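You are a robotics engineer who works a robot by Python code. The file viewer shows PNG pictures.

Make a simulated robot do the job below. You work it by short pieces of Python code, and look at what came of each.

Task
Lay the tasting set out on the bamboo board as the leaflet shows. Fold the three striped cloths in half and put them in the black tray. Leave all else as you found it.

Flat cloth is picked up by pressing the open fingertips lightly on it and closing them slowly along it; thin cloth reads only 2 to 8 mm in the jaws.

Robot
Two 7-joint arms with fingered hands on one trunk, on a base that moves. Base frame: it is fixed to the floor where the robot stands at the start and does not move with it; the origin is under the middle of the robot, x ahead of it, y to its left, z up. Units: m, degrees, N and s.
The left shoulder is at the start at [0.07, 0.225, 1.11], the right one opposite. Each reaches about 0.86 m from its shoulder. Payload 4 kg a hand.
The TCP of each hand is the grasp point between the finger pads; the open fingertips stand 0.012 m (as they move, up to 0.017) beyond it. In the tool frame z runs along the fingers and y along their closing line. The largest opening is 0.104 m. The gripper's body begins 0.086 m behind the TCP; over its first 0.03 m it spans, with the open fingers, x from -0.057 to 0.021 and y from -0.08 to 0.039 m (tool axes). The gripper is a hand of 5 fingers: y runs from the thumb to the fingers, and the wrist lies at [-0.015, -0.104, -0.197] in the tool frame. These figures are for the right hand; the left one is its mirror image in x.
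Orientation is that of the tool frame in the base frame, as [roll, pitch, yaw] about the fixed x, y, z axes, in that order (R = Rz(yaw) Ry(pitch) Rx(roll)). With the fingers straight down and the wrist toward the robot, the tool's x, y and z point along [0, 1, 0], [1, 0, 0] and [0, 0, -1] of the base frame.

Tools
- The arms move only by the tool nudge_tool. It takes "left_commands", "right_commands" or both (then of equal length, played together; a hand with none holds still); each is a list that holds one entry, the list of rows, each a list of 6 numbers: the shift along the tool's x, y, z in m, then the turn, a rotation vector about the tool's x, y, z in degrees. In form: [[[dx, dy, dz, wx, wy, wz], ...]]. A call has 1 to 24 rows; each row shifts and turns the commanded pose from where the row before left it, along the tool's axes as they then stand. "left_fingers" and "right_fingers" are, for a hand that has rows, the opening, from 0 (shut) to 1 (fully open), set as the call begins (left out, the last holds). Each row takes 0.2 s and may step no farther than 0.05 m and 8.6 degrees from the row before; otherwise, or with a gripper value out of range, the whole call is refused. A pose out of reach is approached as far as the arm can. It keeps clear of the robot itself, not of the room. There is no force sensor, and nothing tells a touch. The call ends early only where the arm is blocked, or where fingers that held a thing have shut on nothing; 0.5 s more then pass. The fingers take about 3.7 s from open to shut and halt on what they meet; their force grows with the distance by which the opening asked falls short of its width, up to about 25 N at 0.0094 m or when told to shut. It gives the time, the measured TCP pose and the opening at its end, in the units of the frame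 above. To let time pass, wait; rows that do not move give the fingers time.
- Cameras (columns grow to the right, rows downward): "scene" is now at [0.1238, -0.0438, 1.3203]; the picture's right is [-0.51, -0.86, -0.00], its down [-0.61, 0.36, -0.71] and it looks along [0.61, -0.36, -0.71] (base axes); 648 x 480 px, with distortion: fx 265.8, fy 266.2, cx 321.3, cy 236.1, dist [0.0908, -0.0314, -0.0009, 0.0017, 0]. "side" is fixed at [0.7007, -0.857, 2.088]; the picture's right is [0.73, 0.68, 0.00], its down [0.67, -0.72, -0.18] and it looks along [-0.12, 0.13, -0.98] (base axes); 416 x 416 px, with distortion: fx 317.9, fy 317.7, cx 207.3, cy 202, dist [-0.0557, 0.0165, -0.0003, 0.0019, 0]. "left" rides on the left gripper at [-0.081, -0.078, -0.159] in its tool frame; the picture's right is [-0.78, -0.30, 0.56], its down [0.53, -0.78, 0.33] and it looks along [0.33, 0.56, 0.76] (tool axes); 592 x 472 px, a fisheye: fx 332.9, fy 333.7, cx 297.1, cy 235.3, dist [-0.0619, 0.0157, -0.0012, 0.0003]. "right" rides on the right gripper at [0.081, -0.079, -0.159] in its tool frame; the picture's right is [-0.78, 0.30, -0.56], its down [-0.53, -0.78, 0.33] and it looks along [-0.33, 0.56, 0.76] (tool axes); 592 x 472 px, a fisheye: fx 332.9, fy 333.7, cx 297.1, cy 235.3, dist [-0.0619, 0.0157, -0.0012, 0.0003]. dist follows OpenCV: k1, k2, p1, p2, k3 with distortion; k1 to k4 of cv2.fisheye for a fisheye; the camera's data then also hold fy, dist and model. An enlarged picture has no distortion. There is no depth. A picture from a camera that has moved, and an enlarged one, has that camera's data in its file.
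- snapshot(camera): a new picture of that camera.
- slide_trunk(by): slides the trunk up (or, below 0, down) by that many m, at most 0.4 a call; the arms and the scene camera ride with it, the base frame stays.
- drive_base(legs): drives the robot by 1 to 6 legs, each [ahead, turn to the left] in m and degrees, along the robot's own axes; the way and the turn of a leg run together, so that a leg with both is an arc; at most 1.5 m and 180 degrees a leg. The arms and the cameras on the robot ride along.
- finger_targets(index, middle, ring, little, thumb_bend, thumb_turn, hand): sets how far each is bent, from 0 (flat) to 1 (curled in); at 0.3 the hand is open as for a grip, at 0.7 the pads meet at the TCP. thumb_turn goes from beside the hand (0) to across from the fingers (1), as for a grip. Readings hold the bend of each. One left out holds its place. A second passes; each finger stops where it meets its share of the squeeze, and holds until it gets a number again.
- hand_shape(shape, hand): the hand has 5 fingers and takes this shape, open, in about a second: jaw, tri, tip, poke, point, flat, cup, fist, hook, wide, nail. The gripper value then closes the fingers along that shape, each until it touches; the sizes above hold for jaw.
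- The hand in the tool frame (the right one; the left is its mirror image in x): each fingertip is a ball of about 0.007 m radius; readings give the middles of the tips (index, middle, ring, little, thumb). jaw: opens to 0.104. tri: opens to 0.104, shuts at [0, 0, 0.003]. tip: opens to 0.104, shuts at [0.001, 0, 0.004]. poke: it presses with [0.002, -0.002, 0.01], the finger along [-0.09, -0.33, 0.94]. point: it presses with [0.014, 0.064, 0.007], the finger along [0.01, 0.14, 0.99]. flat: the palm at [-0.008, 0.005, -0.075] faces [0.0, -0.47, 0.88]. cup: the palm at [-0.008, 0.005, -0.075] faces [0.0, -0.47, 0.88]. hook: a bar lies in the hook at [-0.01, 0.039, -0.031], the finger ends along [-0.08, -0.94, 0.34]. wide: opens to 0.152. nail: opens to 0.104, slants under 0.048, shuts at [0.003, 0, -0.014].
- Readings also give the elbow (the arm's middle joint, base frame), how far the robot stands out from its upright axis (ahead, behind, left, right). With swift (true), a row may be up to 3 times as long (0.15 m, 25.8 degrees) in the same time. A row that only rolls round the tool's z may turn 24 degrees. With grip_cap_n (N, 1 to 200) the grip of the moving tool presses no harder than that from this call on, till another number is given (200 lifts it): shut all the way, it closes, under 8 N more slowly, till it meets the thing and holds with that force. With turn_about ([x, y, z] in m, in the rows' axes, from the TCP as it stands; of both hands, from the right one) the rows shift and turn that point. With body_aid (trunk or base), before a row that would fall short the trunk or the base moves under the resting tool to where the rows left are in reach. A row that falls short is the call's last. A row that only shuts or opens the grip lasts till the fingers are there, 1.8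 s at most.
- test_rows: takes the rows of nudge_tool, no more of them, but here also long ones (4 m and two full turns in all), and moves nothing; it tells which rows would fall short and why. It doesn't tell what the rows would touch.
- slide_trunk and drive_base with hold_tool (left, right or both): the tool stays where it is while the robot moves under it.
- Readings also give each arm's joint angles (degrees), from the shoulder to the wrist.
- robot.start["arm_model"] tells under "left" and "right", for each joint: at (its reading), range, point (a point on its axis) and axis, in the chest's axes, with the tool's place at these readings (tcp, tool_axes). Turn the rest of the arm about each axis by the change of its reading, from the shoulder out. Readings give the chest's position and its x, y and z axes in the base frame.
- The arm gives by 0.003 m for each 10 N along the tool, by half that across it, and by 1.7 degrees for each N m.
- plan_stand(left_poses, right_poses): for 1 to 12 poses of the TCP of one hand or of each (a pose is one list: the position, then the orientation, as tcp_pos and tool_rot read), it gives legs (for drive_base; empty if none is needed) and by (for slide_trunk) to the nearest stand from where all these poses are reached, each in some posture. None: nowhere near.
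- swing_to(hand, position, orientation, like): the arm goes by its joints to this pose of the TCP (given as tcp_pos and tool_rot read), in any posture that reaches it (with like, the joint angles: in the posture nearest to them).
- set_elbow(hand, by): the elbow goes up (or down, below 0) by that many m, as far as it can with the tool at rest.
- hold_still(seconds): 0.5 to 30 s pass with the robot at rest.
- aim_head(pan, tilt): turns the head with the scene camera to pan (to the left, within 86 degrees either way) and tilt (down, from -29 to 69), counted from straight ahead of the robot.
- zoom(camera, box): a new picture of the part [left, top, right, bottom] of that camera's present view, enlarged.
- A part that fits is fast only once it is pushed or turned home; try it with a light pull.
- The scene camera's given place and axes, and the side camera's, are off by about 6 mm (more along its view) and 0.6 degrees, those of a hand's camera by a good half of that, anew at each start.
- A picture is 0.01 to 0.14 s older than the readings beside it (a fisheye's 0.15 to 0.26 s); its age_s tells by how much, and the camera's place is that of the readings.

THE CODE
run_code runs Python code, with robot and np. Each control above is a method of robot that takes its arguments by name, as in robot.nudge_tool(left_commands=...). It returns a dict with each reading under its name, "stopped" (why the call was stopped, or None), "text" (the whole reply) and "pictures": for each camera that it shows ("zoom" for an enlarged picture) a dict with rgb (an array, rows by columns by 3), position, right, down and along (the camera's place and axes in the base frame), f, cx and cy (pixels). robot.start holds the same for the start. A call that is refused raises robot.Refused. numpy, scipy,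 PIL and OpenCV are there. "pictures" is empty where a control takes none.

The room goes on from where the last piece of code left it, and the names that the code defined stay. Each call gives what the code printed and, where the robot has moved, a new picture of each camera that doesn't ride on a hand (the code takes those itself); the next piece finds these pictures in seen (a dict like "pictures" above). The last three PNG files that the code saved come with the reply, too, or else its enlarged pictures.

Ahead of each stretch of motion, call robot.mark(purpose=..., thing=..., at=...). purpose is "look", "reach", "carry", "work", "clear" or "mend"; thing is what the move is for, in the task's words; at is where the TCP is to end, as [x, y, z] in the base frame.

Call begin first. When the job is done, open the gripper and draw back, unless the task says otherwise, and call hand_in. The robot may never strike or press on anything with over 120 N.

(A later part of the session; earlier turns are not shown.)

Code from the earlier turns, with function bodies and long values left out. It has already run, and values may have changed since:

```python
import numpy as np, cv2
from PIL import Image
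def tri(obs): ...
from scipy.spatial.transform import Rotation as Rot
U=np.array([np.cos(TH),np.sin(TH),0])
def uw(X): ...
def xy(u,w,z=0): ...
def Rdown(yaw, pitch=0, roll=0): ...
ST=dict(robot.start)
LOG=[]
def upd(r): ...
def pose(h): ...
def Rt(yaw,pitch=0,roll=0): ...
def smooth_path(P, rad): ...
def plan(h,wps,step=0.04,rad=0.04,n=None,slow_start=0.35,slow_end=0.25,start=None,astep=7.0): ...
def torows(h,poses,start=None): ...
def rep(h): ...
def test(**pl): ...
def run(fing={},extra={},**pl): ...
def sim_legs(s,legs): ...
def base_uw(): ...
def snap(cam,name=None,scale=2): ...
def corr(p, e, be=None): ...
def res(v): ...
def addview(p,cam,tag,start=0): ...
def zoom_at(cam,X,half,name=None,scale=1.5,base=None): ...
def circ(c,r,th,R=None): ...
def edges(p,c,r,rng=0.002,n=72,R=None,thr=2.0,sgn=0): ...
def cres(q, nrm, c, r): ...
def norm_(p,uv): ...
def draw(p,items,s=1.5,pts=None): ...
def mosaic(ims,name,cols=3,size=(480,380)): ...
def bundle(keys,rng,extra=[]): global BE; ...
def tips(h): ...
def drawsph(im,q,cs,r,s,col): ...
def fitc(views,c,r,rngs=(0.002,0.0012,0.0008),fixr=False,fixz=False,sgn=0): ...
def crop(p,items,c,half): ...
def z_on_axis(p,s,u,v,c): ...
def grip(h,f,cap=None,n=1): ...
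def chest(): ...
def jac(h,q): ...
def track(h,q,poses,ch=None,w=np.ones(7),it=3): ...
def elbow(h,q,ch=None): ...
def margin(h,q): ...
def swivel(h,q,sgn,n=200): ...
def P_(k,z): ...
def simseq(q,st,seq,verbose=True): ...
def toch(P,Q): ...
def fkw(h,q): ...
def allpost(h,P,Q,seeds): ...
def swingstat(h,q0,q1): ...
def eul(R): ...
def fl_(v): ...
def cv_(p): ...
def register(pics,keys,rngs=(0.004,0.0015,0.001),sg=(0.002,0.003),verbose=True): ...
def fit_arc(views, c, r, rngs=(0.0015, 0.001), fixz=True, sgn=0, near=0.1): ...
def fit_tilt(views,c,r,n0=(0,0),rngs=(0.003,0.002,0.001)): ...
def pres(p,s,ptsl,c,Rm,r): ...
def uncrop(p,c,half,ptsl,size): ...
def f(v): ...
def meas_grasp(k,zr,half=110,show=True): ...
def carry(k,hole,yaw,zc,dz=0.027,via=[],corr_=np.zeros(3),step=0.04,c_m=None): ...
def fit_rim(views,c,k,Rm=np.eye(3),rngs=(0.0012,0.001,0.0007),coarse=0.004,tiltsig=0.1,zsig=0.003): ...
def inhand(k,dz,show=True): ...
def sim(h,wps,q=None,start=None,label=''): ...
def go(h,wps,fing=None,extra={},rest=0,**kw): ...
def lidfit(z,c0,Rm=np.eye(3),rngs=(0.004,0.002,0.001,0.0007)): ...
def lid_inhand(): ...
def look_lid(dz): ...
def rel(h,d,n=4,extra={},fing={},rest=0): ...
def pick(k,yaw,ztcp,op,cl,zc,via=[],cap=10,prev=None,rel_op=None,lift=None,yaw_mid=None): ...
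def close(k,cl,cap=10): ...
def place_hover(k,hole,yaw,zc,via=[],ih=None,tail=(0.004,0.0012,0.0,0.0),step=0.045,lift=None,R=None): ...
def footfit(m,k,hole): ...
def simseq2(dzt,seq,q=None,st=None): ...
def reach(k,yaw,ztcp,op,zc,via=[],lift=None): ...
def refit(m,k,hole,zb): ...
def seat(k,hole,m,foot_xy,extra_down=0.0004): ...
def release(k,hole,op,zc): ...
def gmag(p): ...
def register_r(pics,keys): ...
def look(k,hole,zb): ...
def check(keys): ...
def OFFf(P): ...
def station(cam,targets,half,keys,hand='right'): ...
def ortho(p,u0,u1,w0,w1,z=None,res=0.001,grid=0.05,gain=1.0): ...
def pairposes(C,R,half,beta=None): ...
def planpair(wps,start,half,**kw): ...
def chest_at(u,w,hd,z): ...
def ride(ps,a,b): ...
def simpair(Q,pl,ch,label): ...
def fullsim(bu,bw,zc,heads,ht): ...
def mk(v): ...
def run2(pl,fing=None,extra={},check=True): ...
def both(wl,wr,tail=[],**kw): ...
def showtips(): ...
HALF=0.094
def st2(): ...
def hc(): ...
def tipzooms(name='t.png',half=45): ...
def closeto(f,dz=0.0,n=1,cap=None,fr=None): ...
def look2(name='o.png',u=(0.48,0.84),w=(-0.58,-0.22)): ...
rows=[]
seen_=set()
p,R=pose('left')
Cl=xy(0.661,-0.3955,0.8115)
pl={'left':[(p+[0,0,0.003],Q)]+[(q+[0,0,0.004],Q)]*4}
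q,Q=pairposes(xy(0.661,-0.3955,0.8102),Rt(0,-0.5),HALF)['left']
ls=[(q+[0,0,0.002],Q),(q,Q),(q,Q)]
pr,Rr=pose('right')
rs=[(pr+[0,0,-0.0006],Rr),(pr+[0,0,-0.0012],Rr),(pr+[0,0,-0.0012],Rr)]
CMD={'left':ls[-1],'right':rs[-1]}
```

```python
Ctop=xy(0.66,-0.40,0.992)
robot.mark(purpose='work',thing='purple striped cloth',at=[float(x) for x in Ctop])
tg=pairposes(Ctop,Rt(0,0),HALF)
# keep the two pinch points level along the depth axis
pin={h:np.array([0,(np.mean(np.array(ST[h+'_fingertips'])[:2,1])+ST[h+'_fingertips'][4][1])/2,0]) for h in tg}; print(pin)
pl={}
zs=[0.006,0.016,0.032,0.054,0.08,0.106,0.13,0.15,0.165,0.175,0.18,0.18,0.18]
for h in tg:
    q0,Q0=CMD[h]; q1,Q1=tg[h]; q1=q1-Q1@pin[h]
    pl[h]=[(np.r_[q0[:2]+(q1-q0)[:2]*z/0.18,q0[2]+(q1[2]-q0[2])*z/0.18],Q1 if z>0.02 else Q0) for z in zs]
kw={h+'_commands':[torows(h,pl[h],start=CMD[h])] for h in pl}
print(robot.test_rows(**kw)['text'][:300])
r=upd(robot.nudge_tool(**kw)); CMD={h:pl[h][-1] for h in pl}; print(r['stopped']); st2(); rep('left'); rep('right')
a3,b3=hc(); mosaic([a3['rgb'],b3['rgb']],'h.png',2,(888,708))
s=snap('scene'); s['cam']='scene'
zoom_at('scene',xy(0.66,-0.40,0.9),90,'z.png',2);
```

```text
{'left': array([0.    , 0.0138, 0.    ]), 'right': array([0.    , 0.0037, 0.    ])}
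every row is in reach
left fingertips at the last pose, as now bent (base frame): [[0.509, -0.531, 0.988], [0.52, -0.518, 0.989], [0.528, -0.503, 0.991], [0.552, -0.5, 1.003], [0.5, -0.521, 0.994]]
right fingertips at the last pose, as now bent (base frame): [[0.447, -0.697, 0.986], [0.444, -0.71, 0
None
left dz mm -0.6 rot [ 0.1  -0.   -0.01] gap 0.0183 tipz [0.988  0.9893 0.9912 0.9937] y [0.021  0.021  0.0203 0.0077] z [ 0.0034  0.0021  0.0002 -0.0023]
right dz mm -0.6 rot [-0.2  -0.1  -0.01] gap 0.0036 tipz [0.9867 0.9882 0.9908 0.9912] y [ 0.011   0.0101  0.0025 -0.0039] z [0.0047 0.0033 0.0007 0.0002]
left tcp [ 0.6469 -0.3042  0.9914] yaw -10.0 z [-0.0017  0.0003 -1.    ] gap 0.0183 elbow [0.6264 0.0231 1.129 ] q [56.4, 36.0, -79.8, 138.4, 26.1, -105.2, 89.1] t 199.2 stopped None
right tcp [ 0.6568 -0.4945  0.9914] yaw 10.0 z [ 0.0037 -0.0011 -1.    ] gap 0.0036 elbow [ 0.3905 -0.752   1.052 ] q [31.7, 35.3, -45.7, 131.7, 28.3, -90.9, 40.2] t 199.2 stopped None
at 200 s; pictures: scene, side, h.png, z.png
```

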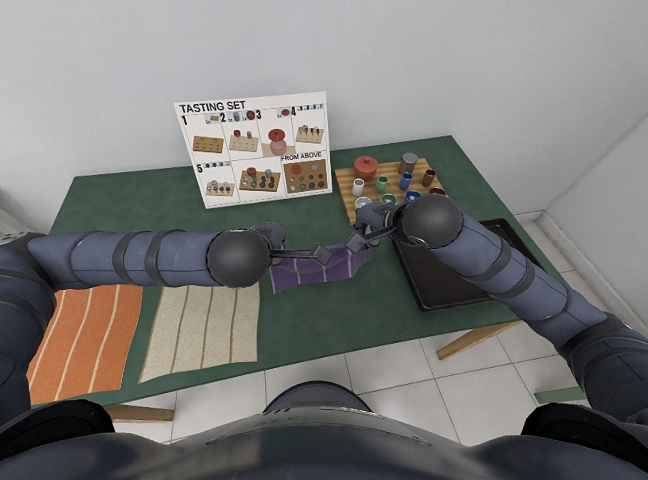

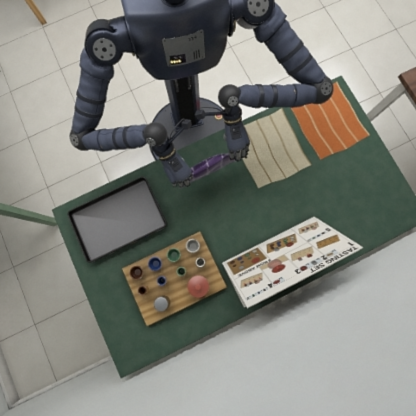

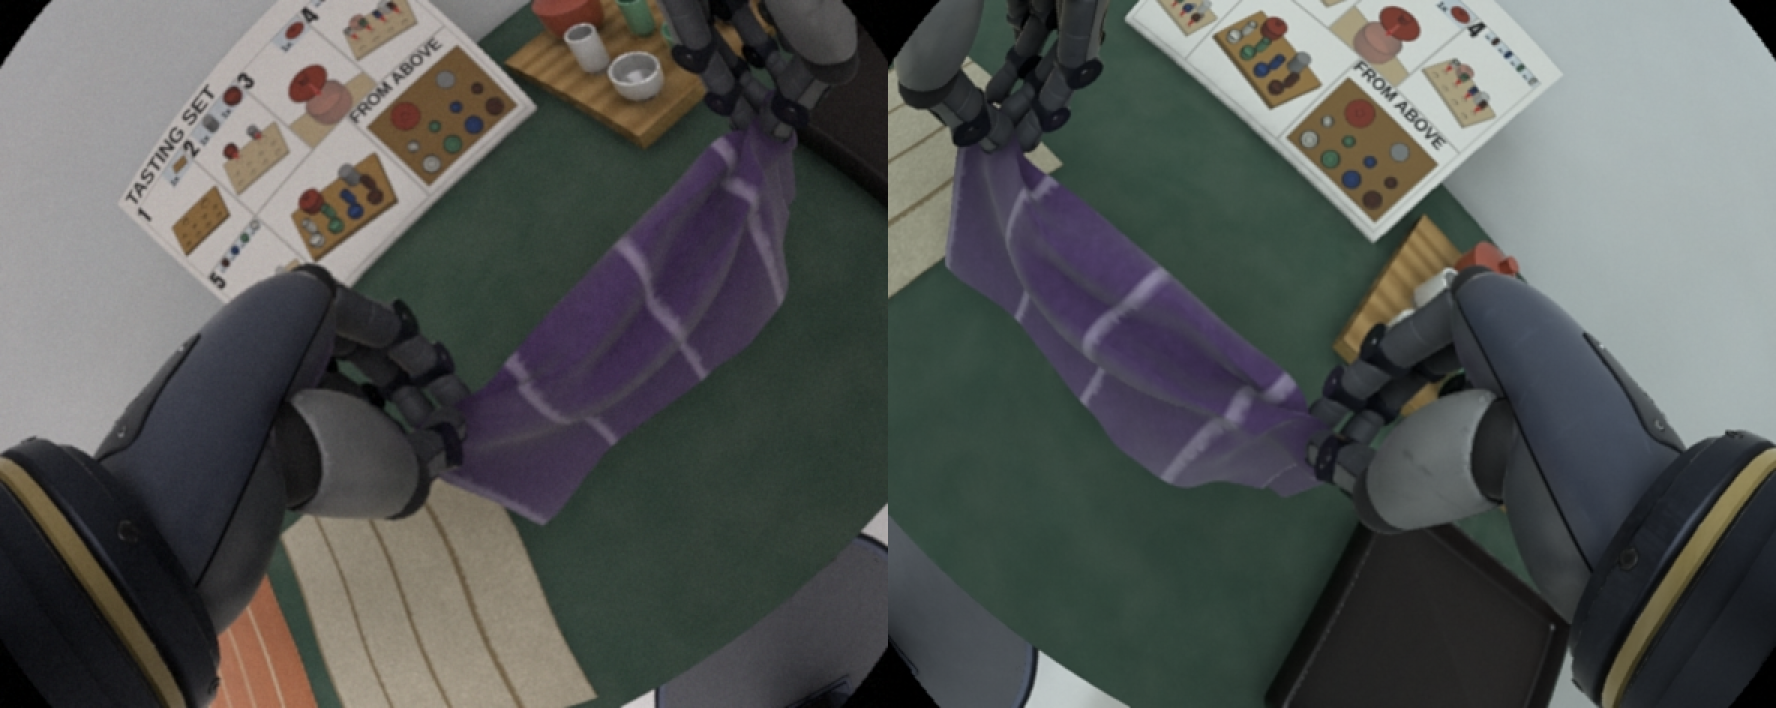

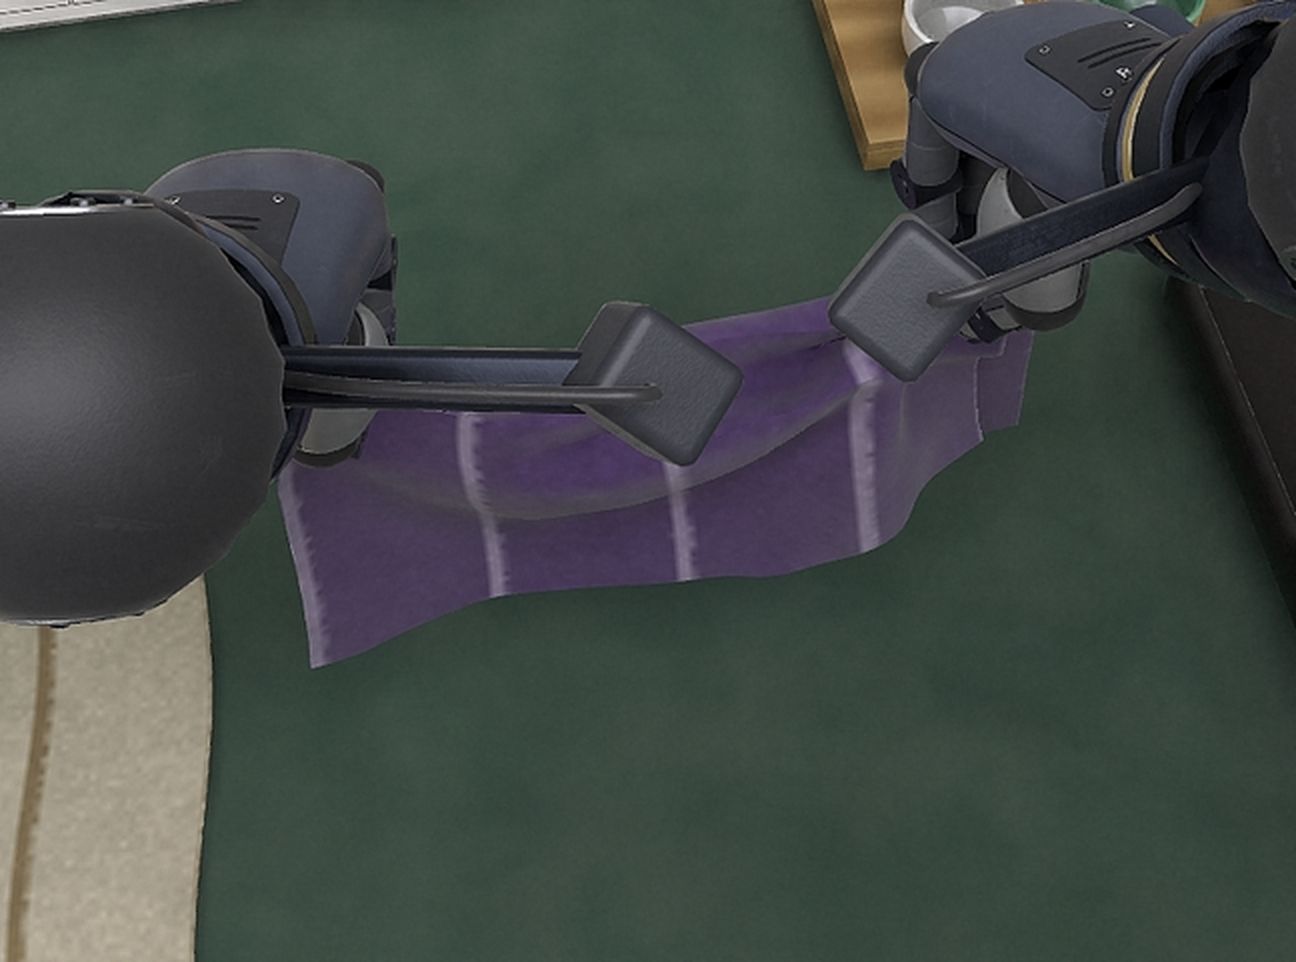

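```python
for (l,r_) in (((545,522),(60,262)),((615,443),(132,317)),((703,378),(197,403)),((782,302),(277,481)),((622,243),(277,272))):
    try:
        out=tri([(cv_(a3),np.array(l)/1.5),(cv_(b3),np.array(r_)/1.5)]); print(out if not isinstance(out,tuple) else (uw(out[0]).round(3),out[1:]))
    except Exception as e: print(e)
```

```text
not enough values to unpack (expected 3, got 2)
not enough values to unpack (expected 3, got 2)
not enough values to unpack (expected 3, got 2)
not enough values to unpack (expected 3, got 2)
not enough values to unpack (expected 3, got 2)
at 200 s; pictures: none, as the robot has not moved
```

```python
for (l,r_) in (((545,522),(60,262)),((615,443),(132,317)),((703,378),(197,403)),((782,302),(277,481)),((622,243),(277,272))):
    out=tri([(cv_(a3),*(np.array(l)/1.5)),(cv_(b3),*(np.array(r_)/1.5))]); print(uw(out[0]).round(3),out[1])
print(base_uw(),chest()[0])
PIN=dict(pin)
def pairp(C,R,half=None,pin=None):
    pin=PIN if pin is None else pin
    o=pairposes(C,R,HALF if half is None else half)
    return {h:(o[h][0]-o[h][1]@pin[h],o[h][1]) for h in o}
def planp(wps,start,**kw):
    kw.setdefault('step',0.035); kw.setdefault('astep',5.0)
    pl=plan('right',wps,start=start,**kw); ps_=[pairp(c,R) for c,R in pl]
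    return {h:[a[h] for a in ps_] for h in ('left','right')}
bu,bw,hd=base_uw()
for ht in (-35,-40,-45):
  for pit in (0,20):
    Q={h:np.array(ST[h+'_joint angles']) for h in ('left','right')}; ch=chest(); c2=chest_at(bu,bw,ht,ch[0][2])
    st=ride((Ctop,Rt(0)),ch,c2)
    pl=planp([(xy(0.72,-0.812,0.97),Rt(0,pit*0.3))],st); simpair(Q,pl,c2,f'{ht} {pit} over')
    pl=planp([(xy(0.725,-0.812,0.91),Rt(0,pit*0.5)),(xy(0.60,-0.812,0.82),Rt(0,pit))],(xy(0.72,-0.812,0.97),Rt(0,pit*0.3))); simpair(Q,pl,c2,f'{ht} {pit} lay ')
```

```text
[ 0.636 -0.283  0.87 ] [0.0023, 0.0023]
[ 0.649 -0.344  0.864] [0.0021, 0.0021]
[ 0.642 -0.41   0.86 ] [0.0005, 0.0005]
[ 0.633 -0.473  0.88 ] [0.0001, 0.0001]
[ 0.669 -0.408  0.984] [0.0008, 0.0008]
[  0.2474  -0.3098 -11.2931] [ 0.1204 -0.3794  1.2805]
-35 0 over l err 0.0000 [ 66.  -5. -76.  67.  25. -95.  89.] el [ 0.65 -0.38  1.15] margin j4 8
-35 0 over r err 0.0000 [ 63.  22. -41.  44.  69. -66. -41.] el [ 0.34 -0.79  1.15] margin j4 14
-35 0 lay  l err 0.0000 [ 50. -15. -87.  56.  14. -88. 103.] el [ 0.57 -0.39  1.08] margin j2 8
-35 0 lay  r err 0.0000 [ 39.  34. -37.  58.  74. -54. -48.] el [ 0.23 -0.79  1.07] margin j4 36
-35 20 over l err 0.0000 [ 66.  -5. -79.  68.  20. -96.  91.] el [ 0.65 -0.38  1.15] margin j4 8
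-35 20 over r err 0.0000 [ 59.  25. -40.  50.  72. -61. -41.] el [ 0.32 -0.79  1.14] margin j4 14
-35 20 lay  l err 0.0168 [ 48. -22. -99.  46.   1. -94. 110.] el [ 0.53 -0.41  1.08] margin j2 1
-35 20 lay  r err 0.0001 [ 27.  34. -24.  61.  93. -44. -72.] el [ 0.19 -0.76  1.04] margin j4 45
-40 0 over l err 0.0000 [ 65.   3. -75.  73.  25. -98.  92.] el [ 0.67 -0.38  1.15] margin j4 7
-40 0 over r err 0.0001 [ 69.  12. -42.  31.  69. -64. -47.] el [ 0.36 -0.77  1.18] margin j4 15
-40 0 lay  l err 0.0000 [ 50.  -9. -85.  63.  14. -91. 105.] el [ 0.59 -0.4   1.08] margin j2 14
-40 0 lay  r err 0.0005 [ 45.  26. -40.  51.  73. -55. -51.] el [ 0.24 -0.77  1.08] margin j4 19
-40 20 over l err 0.0000 [ 65.   2. -77.  74.  20. -99.  93.] el [ 0.67 -0.38  1.14] margin j4 7
-40 20 over r err 0.0000 [ 64.  16. -42.  40.  72. -60. -46.] el [ 0.33 -0.78  1.15] margin j4 15
-40 20 lay  l err 0.0000 [ 48. -17. -96.  53.   1. -97. 112.] el [ 0.55 -0.42  1.07] margin j2 6
-40 20 lay  r err 0.0001 [ 33.  28. -27.  55.  90. -46. -74.] el [ 0.2  -0.75  1.04] margin j4 34
-45 0 over l err 0.0000 [  64.   10.  -73.   79.   26. -101.   94.] el [ 0.69 -0.39  1.14] margin j4 7
-45 0 over r err 0.0610 [ 62.  12. -48.  49.  66. -67. -36.] el [ 0.31 -0.77  1.14] margin j4 15
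-45 0 lay  l err 0.0000 [ 50.  -3. -84.  69.  14. -94. 108.] el [ 0.61 -0.4   1.07] margin j6 16
-45 0 lay  r err 0.0449 [ 50.  19. -45.  42.  75. -55. -56.] el [ 0.25 -0.76  1.09] margin j4 2
-45 20 over l err 0.0000 [  64.    9.  -76.   80.   20. -102.   96.] el [ 0.69 -0.39  1.14] margin j4 7
-45 20 over r err 0.0001 [ 70.   5. -42.  23.  74. -58. -55.] el [ 0.35 -0.75  1.18] margin j4 15
-45 20 lay  l err 0.0000 [  48.  -11.  -94.   59.    1. -101.  113.] el [ 0.57 -0.42  1.07] margin j2 12
-45 20 lay  r err 0.0042 [ 38.  21. -29.  48.  89. -48. -78.] el [ 0.21 -0.74  1.05] margin j4 12
at 200 s; pictures: none, as the robot has not moved
```

```python
robot.mark(purpose='carry',thing='purple striped cloth',at=[float(x) for x in xy(0.598,-0.812,0.82)])
old=chest(); 
r=upd(robot.drive_base(legs=[[0.0,float(-38-base_uw()[2])]])); print(r['stopped'],base_uw(),ST['clock']); rep('left'); rep('right')
def curpair(pin=None):
    pin=PIN if pin is None else pin
    (pl0,Rl),(pr0,Rr)=pose('left'),pose('right')
    Cc=(pl0+Rl@pin['left']+pr0+Rr@pin['right'])/2
    Rm=Rot.from_matrix([Rl,Rr]).mean().as_matrix(); return Cc,Rm
st=curpair(); print(uw(st[0]))
def laypath(st,wc=-0.812,ue=0.598,ze=0.820,L=0.122,pit=10):
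    zt=ze-0.018+L   # pinch height at which the hem touches
    return [(xy(ue+0.145,wc,zt+0.045),Rt(0,pit*0.2)),(xy(ue+0.140,wc,zt+0.005),Rt(0,pit*0.3)),(xy(ue+0.03,wc,ze+0.018),Rt(0,pit*0.9)),(xy(ue,wc,ze),Rt(0,pit))]
pl=planp(laypath(st),st,step=0.03,rad=0.03); print(len(pl['left']))
for i in range(len(pl['left'])): print(uw((pl['left'][i][0]+pl['right'][i][0])/2).round(3))
print(robot.test_rows(**{h+'_commands':[torows(h,p)[:24]] for h,p in pl.items()})['text'][:400])
```

```text
None [  0.2464  -0.3131 -38.3931] 202.4
left tcp [ 0.607  -0.4852  0.9908] yaw -36.9 z [-0.0028  0.0021 -1.    ] gap 0.0183 elbow [ 0.737 -0.184  1.129] q [56.4, 36.0, -79.9, 138.3, 26.0, -105.2, 89.0] t 202.4 stopped None
right tcp [ 0.5296 -0.6594  0.9908] yaw -16.9 z [ 0.0028 -0.0027 -1.    ] gap 0.0033 elbow [ 0.1754 -0.7692  1.052 ] q [31.6, 35.3, -45.7, 131.7, 28.4, -90.8, 40.1] t 202.4 stopped None
[ 0.5756 -0.577   0.9908]
20
[ 0.574 -0.581  0.99 ]
[ 0.585 -0.597  0.988]
[ 0.602 -0.621  0.986]
[ 0.618 -0.644  0.984]
[ 0.635 -0.668  0.982]
[ 0.651 -0.692  0.98 ]
[ 0.668 -0.716  0.978]
[ 0.684 -0.739  0.975]
[ 0.701 -0.763  0.973]
[ 0.717 -0.787  0.971]
[ 0.73  -0.805  0.966]
[ 0.73  -0.811  0.94 ]
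[ 0.714 -0.811  0.916]
[ 0.692 -0.811  0.897]
[ 0.67  -0.811  0.879]
[ 0.648 -0.811  0.86 ]
[ 0.625 -0.811  0.842]
[ 0.608 -0.811  0.83 ]
[ 0.596 -0.811  0.822]
[ 0.59  -0.811  0.819]
every row is in reach
left fingertips at the last pose, as now bent (base frame): [[0.304, -0.894, 0.818], [0.313, -0.879, 0.82], [0.32, -0.864, 0.822], [0.344, -0.861, 0.838], [0.294, -0.882, 0.822]]
right fingertips at the last pose, as now bent (base frame): [[0.243, -1.056, 0.816], [0.238, -1.072, 0.818], [0.228, -1.088, 0.82], [0.224, -1.101, 0.833], [0.226, -1.058, 0.819]]
at 203 s; pictures: scene, side
```

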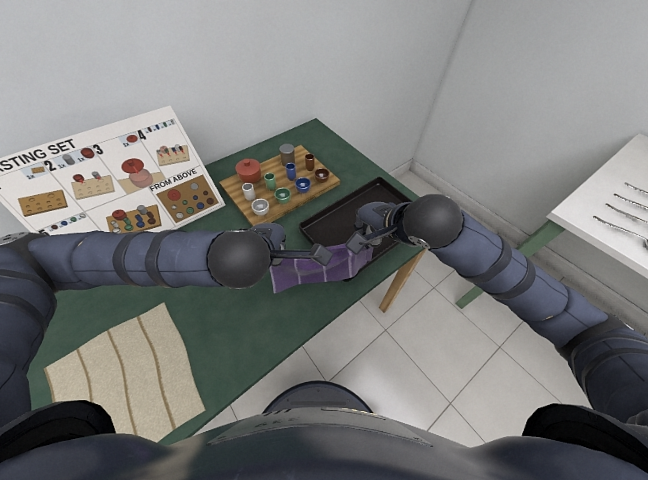

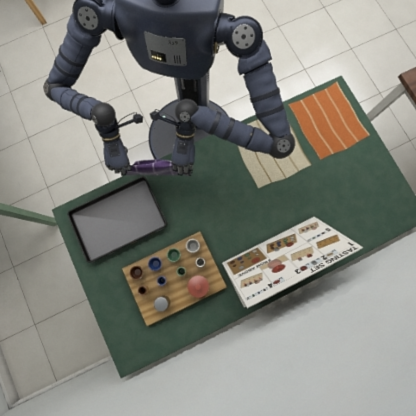

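```python
a4,b4=hc(); s=snap('scene'); s['cam']='scene'
mosaic([a4['rgb'],b4['rgb']],'h.png',2,(888,708))
o=[ortho(p,0.48,0.92,-1.05,-0.58,z=0.8286,res=0.0007,gain=2.0) for p in (a4,s)]
Image.fromarray(np.hstack(o)).save('o.png')
```

```text
at 206 s; pictures: h.png, o.png
```

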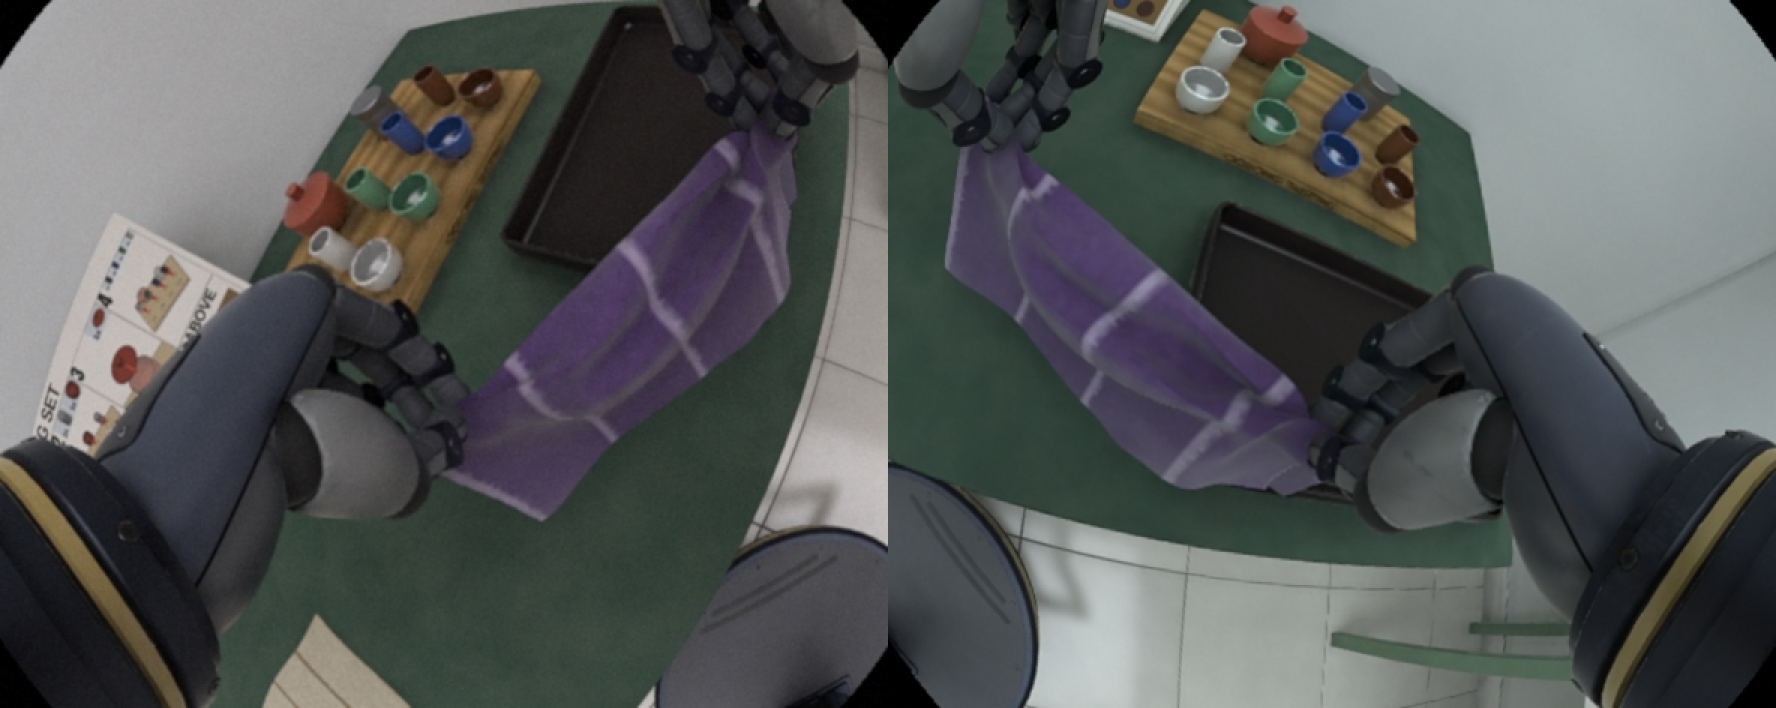

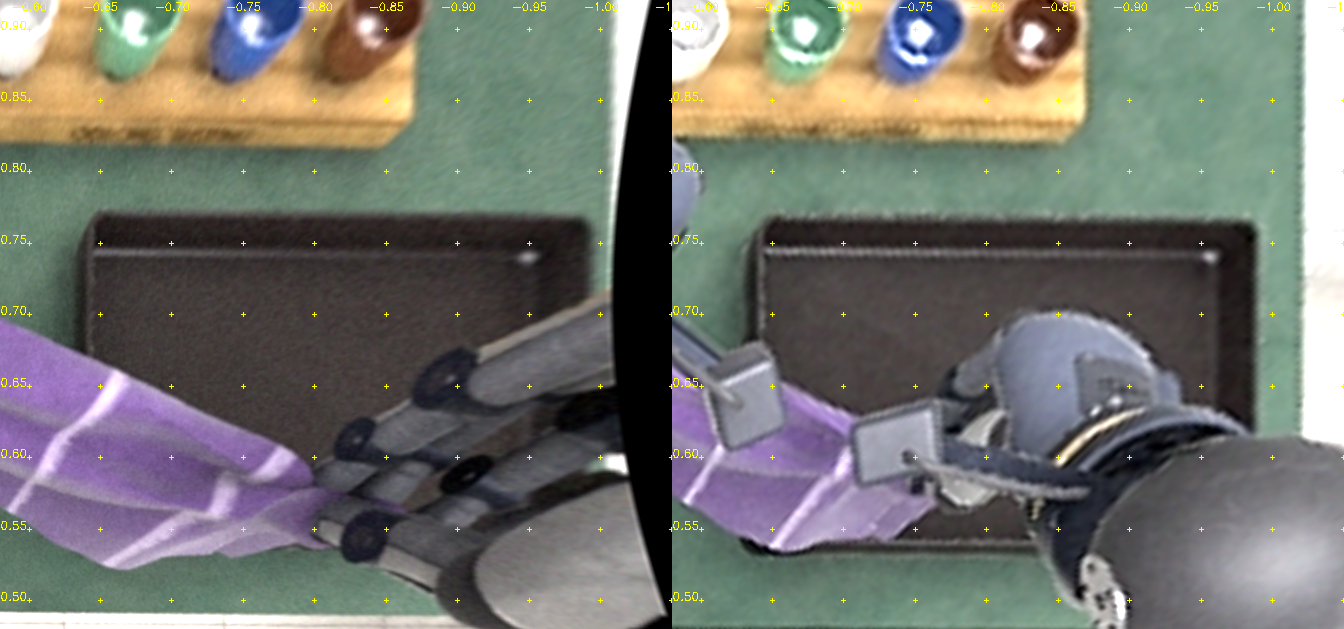

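```python
pl=planp(laypath(st,wc=-0.813),st,step=0.028,rad=0.03)
for h in pl: pl[h].append(pl[h][-1])
print(len(pl['left']))
run2(pl); CMD={h:pl[h][-1] for h in pl}; st2()
a5,b5=look2(u=(0.5,0.82),w=(-1.0,-0.63))
```

```text
22
left tcp [ 0.5843 -0.717   0.8179] yaw -10.0 z [ 0.1738 -0.0035 -0.9848] gap 0.0183 elbow [ 0.5685 -0.4094  1.08  ] q [50.6, -14.6, -93.8, 57.4, 9.5, -93.1, 110.3] t 211.0 stopped None
   err mm [-0.3 -0.4  0.3] rows 22
right tcp [ 0.5954 -0.9074  0.8203] yaw 9.9 z [ 0.1778  0.0005 -0.9841] gap 0.0033 elbow [ 0.2113 -0.7651  1.052 ] q [35.3, 29.6, -30.2, 57.5, 78.4, -50.1, -59.4] t 211.0 stopped None
   err mm [1.  0.3 0.9] rows 22
left dz mm 0.3 rot [-0.04 -0.2  -0.19] gap 0.0183 tipz [0.818  0.8197 0.8219 0.8215] y [0.021  0.021  0.0203 0.0077] z [ 0.0034  0.0021  0.0002 -0.0023]
right dz mm 0.9 rot [-0.24 -0.01  0.25] gap 0.0033 tipz [0.8174 0.8191 0.8201 0.8194] y [ 0.011   0.0101  0.002  -0.0037] z [0.0047 0.0033 0.0014 0.0002]
at 211 s; pictures: scene, side, o.png, h.png
```

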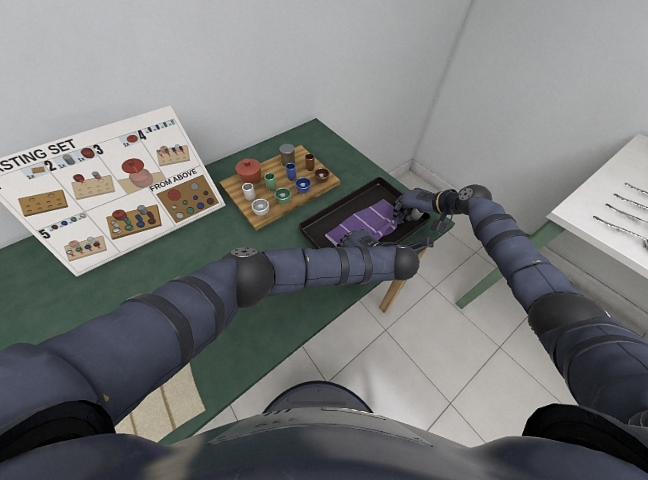

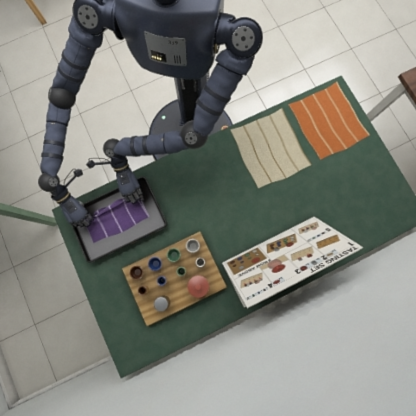

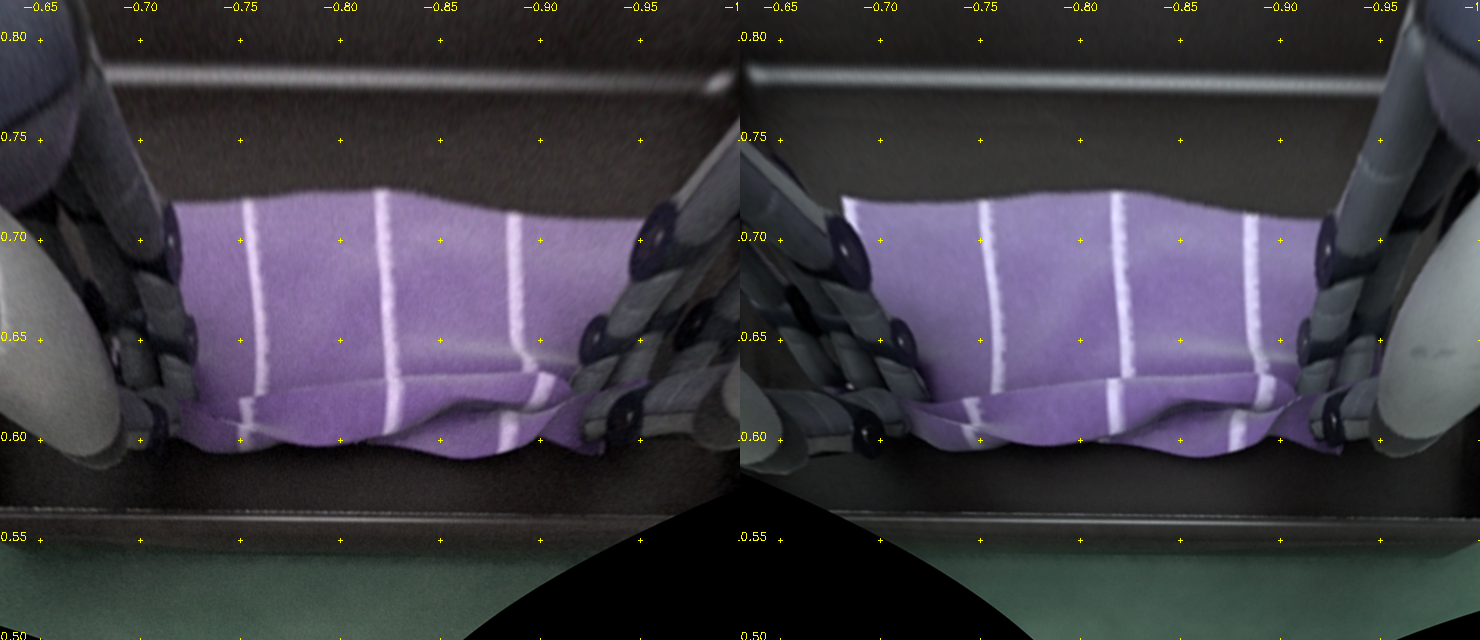

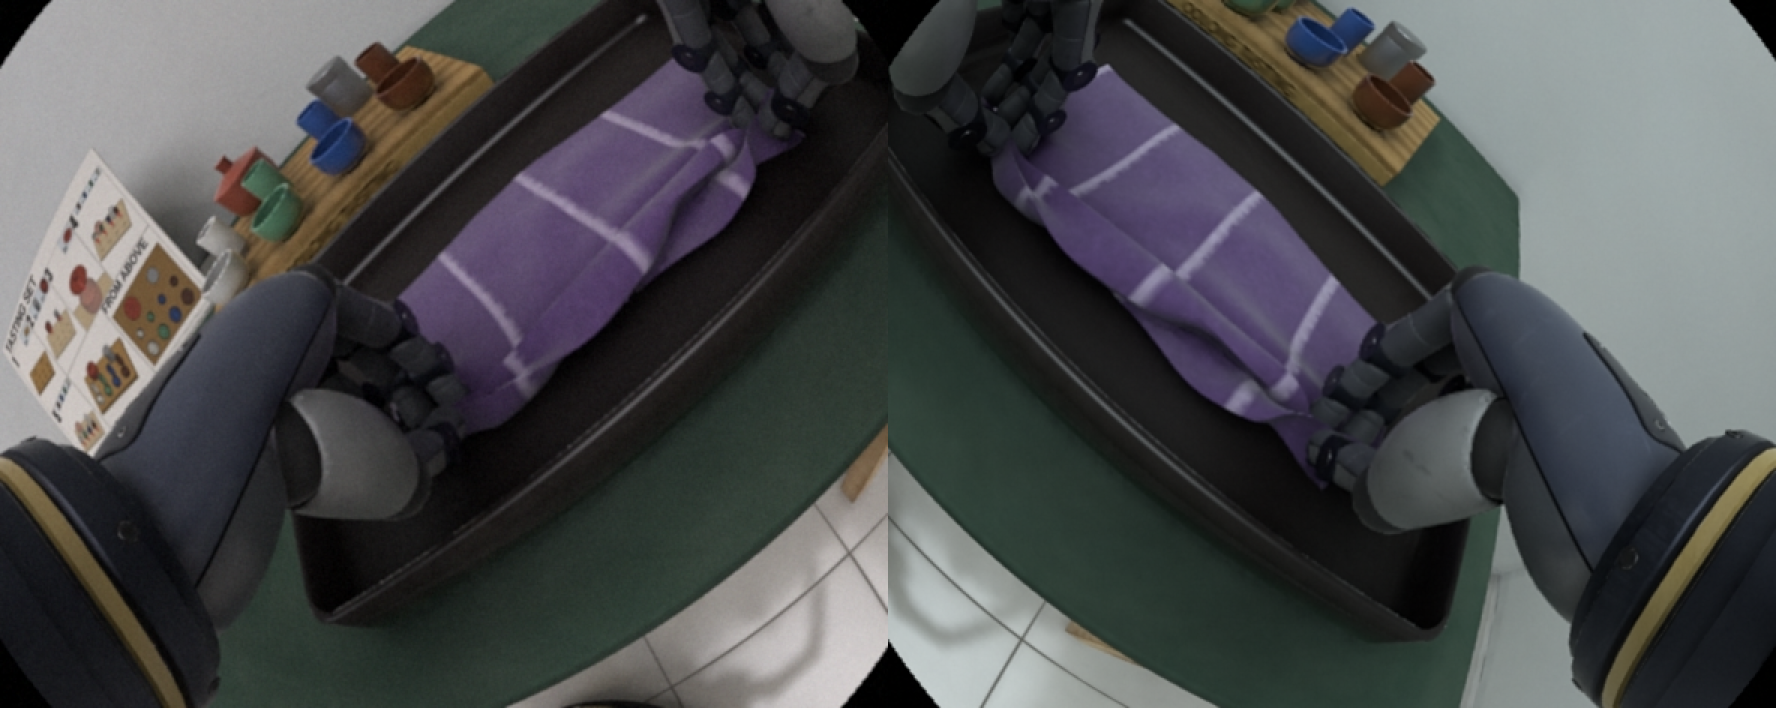

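```python
robot.mark(purpose='clear',thing='purple striped cloth',at=[float(x) for x in xy(0.6,-0.812,0.825)])
pl={}
for h,du in (('left',0.010),('right',0.0)):
    q,Q=CMD[h]; pl[h]=[(q+U*du*f+np.array([0,0,0.003*g]),Q) for f,g in ((0,0),(0,0),(0.2,0.3),(0.5,0.6),(0.8,0.9),(1,1),(1,1))]
kw={h+'_commands':[torows(h,pl[h],start=CMD[h])] for h in pl}
r=upd(robot.nudge_tool(**kw,left_fingers=0.33,right_fingers=0.33)); CMD={h:pl[h][-1] for h in pl}; print(r['stopped']); st2()
a5,b5=look2(u=(0.5,0.82),w=(-1.0,-0.63))
```

```text
None
left dz mm 2.2 rot [ 0.15 -0.02 -0.06] gap 0.0375 tipz [0.8241 0.8233 0.828  0.8149] y [ 0.0244  0.0235  0.0243 -0.0304] z [ 0.0027  0.0038 -0.0003  0.0028]
right dz mm -0.2 rot [-0.14 -0.11  0.23] gap 0.0339 tipz [0.8223 0.8227 0.8262 0.8147] y [ 0.0236  0.0245  0.0244 -0.0244] z [0.0039 0.0042 0.0011 0.0033]
at 213 s; pictures: scene, side, o.png, h.png
```

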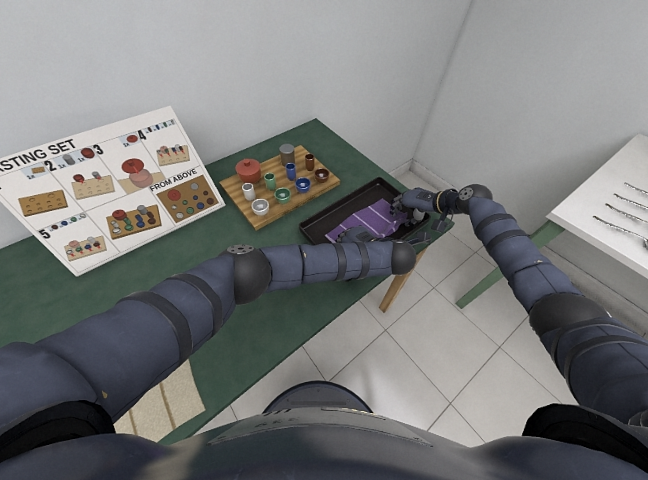

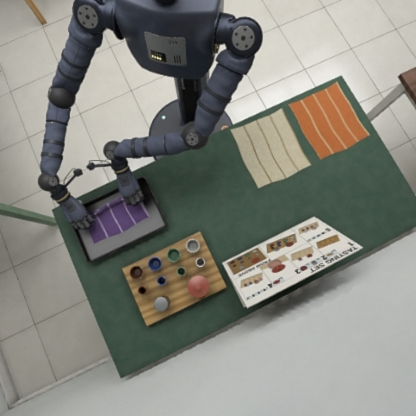

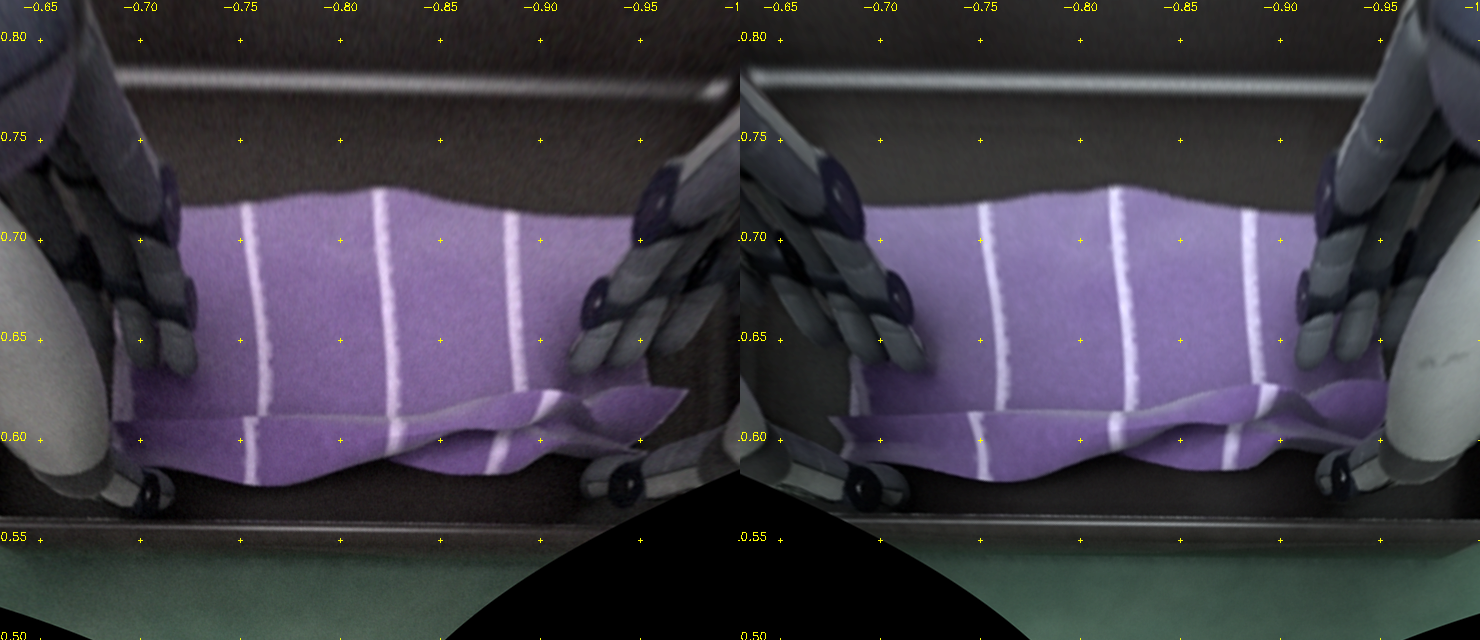

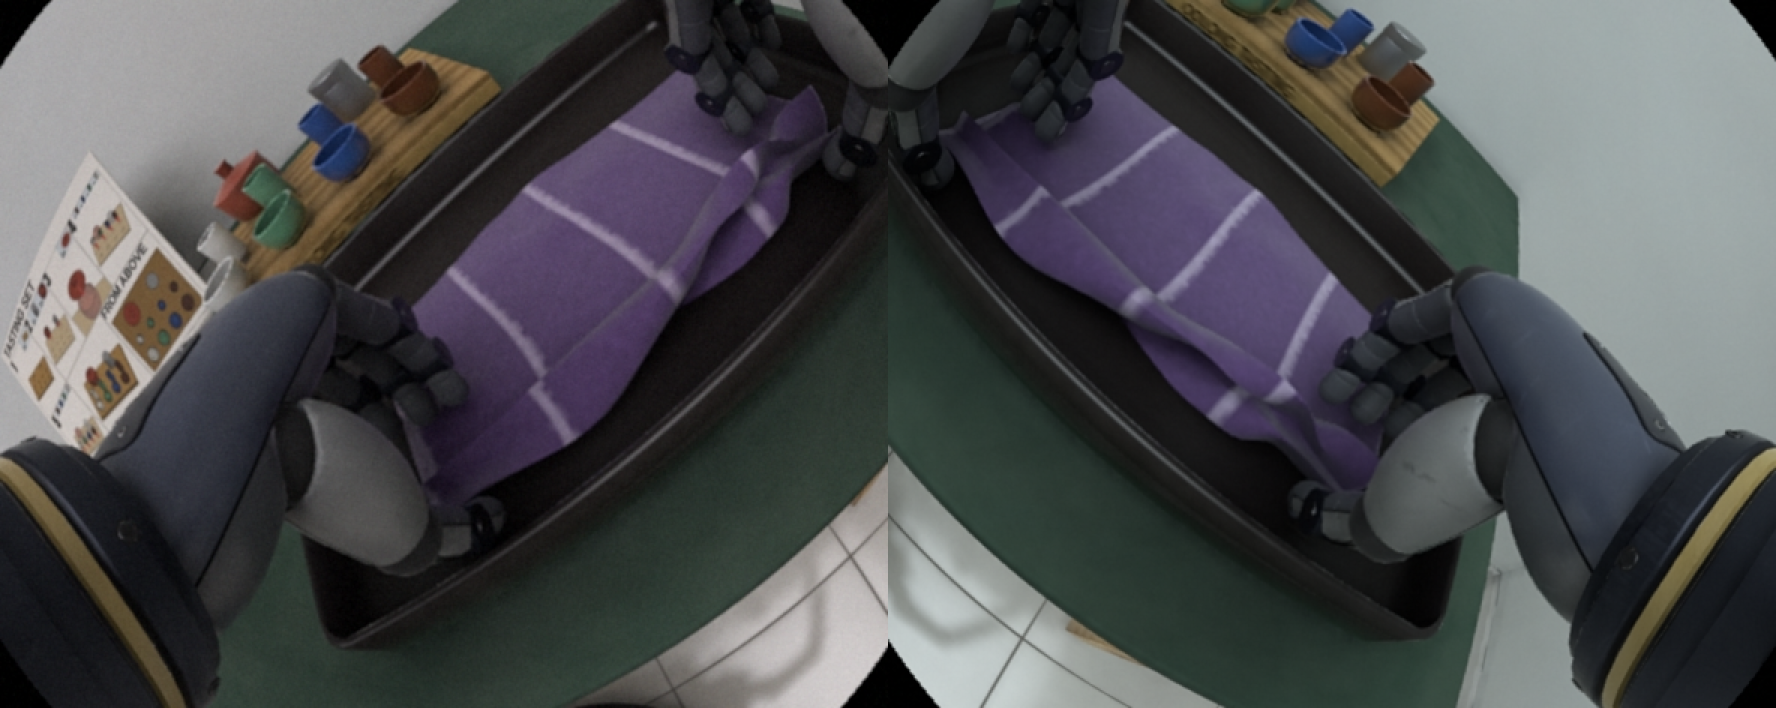

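```python
def tr(a,b,l,r_):
    out=tri([(cv_(a),*(np.array(l)/1.5)),(cv_(b),*(np.array(r_)/1.5))]); return (uw(out[0]+OFFf(out[0])).round(4),out[1][0])
for n,l,r_ in (('lipL',(540,383),(155,192)),('lipM',(663,272),(255,293)),('lipR',(750,157),(395,382)),('hemL',(452,269),(286,128)),('hemM',(529,189),(369,192)),('hemR',(611,123),(442,275)),('foldL',(570,442),(112,232)),('foldR',(768,234),(325,416))):
    print(n,*tr(a5,b5,l,r_))
zoom_at('scene',xy(0.65,-0.81,0.81),55,'z.png',2);
zoom_at('left',xy(0.60,-0.88,0.81),90,'z2.png',1.5);
zoom_at('right',xy(0.60,-0.73,0.81),90,'z3.png',1.5);
```

```text
lipL [ 0.5901 -0.7557  0.8225] 0.0007
lipM [ 0.5852 -0.8158  0.8272] 0.0004
lipR [ 0.5902 -0.8744  0.8344] 0.0017
hemL [ 0.7038 -0.7493  0.8057] 0.0004
hemM [ 0.7083 -0.8119  0.807 ] 0.001
hemR [ 0.7015 -0.8741  0.8058] 0.0004
foldL [ 0.5755 -0.7489  0.8016] 0.0013
foldR [ 0.5815 -0.8658  0.8021] 0.0012
at 213 s; pictures: z.png, z2.png, z3.png
```

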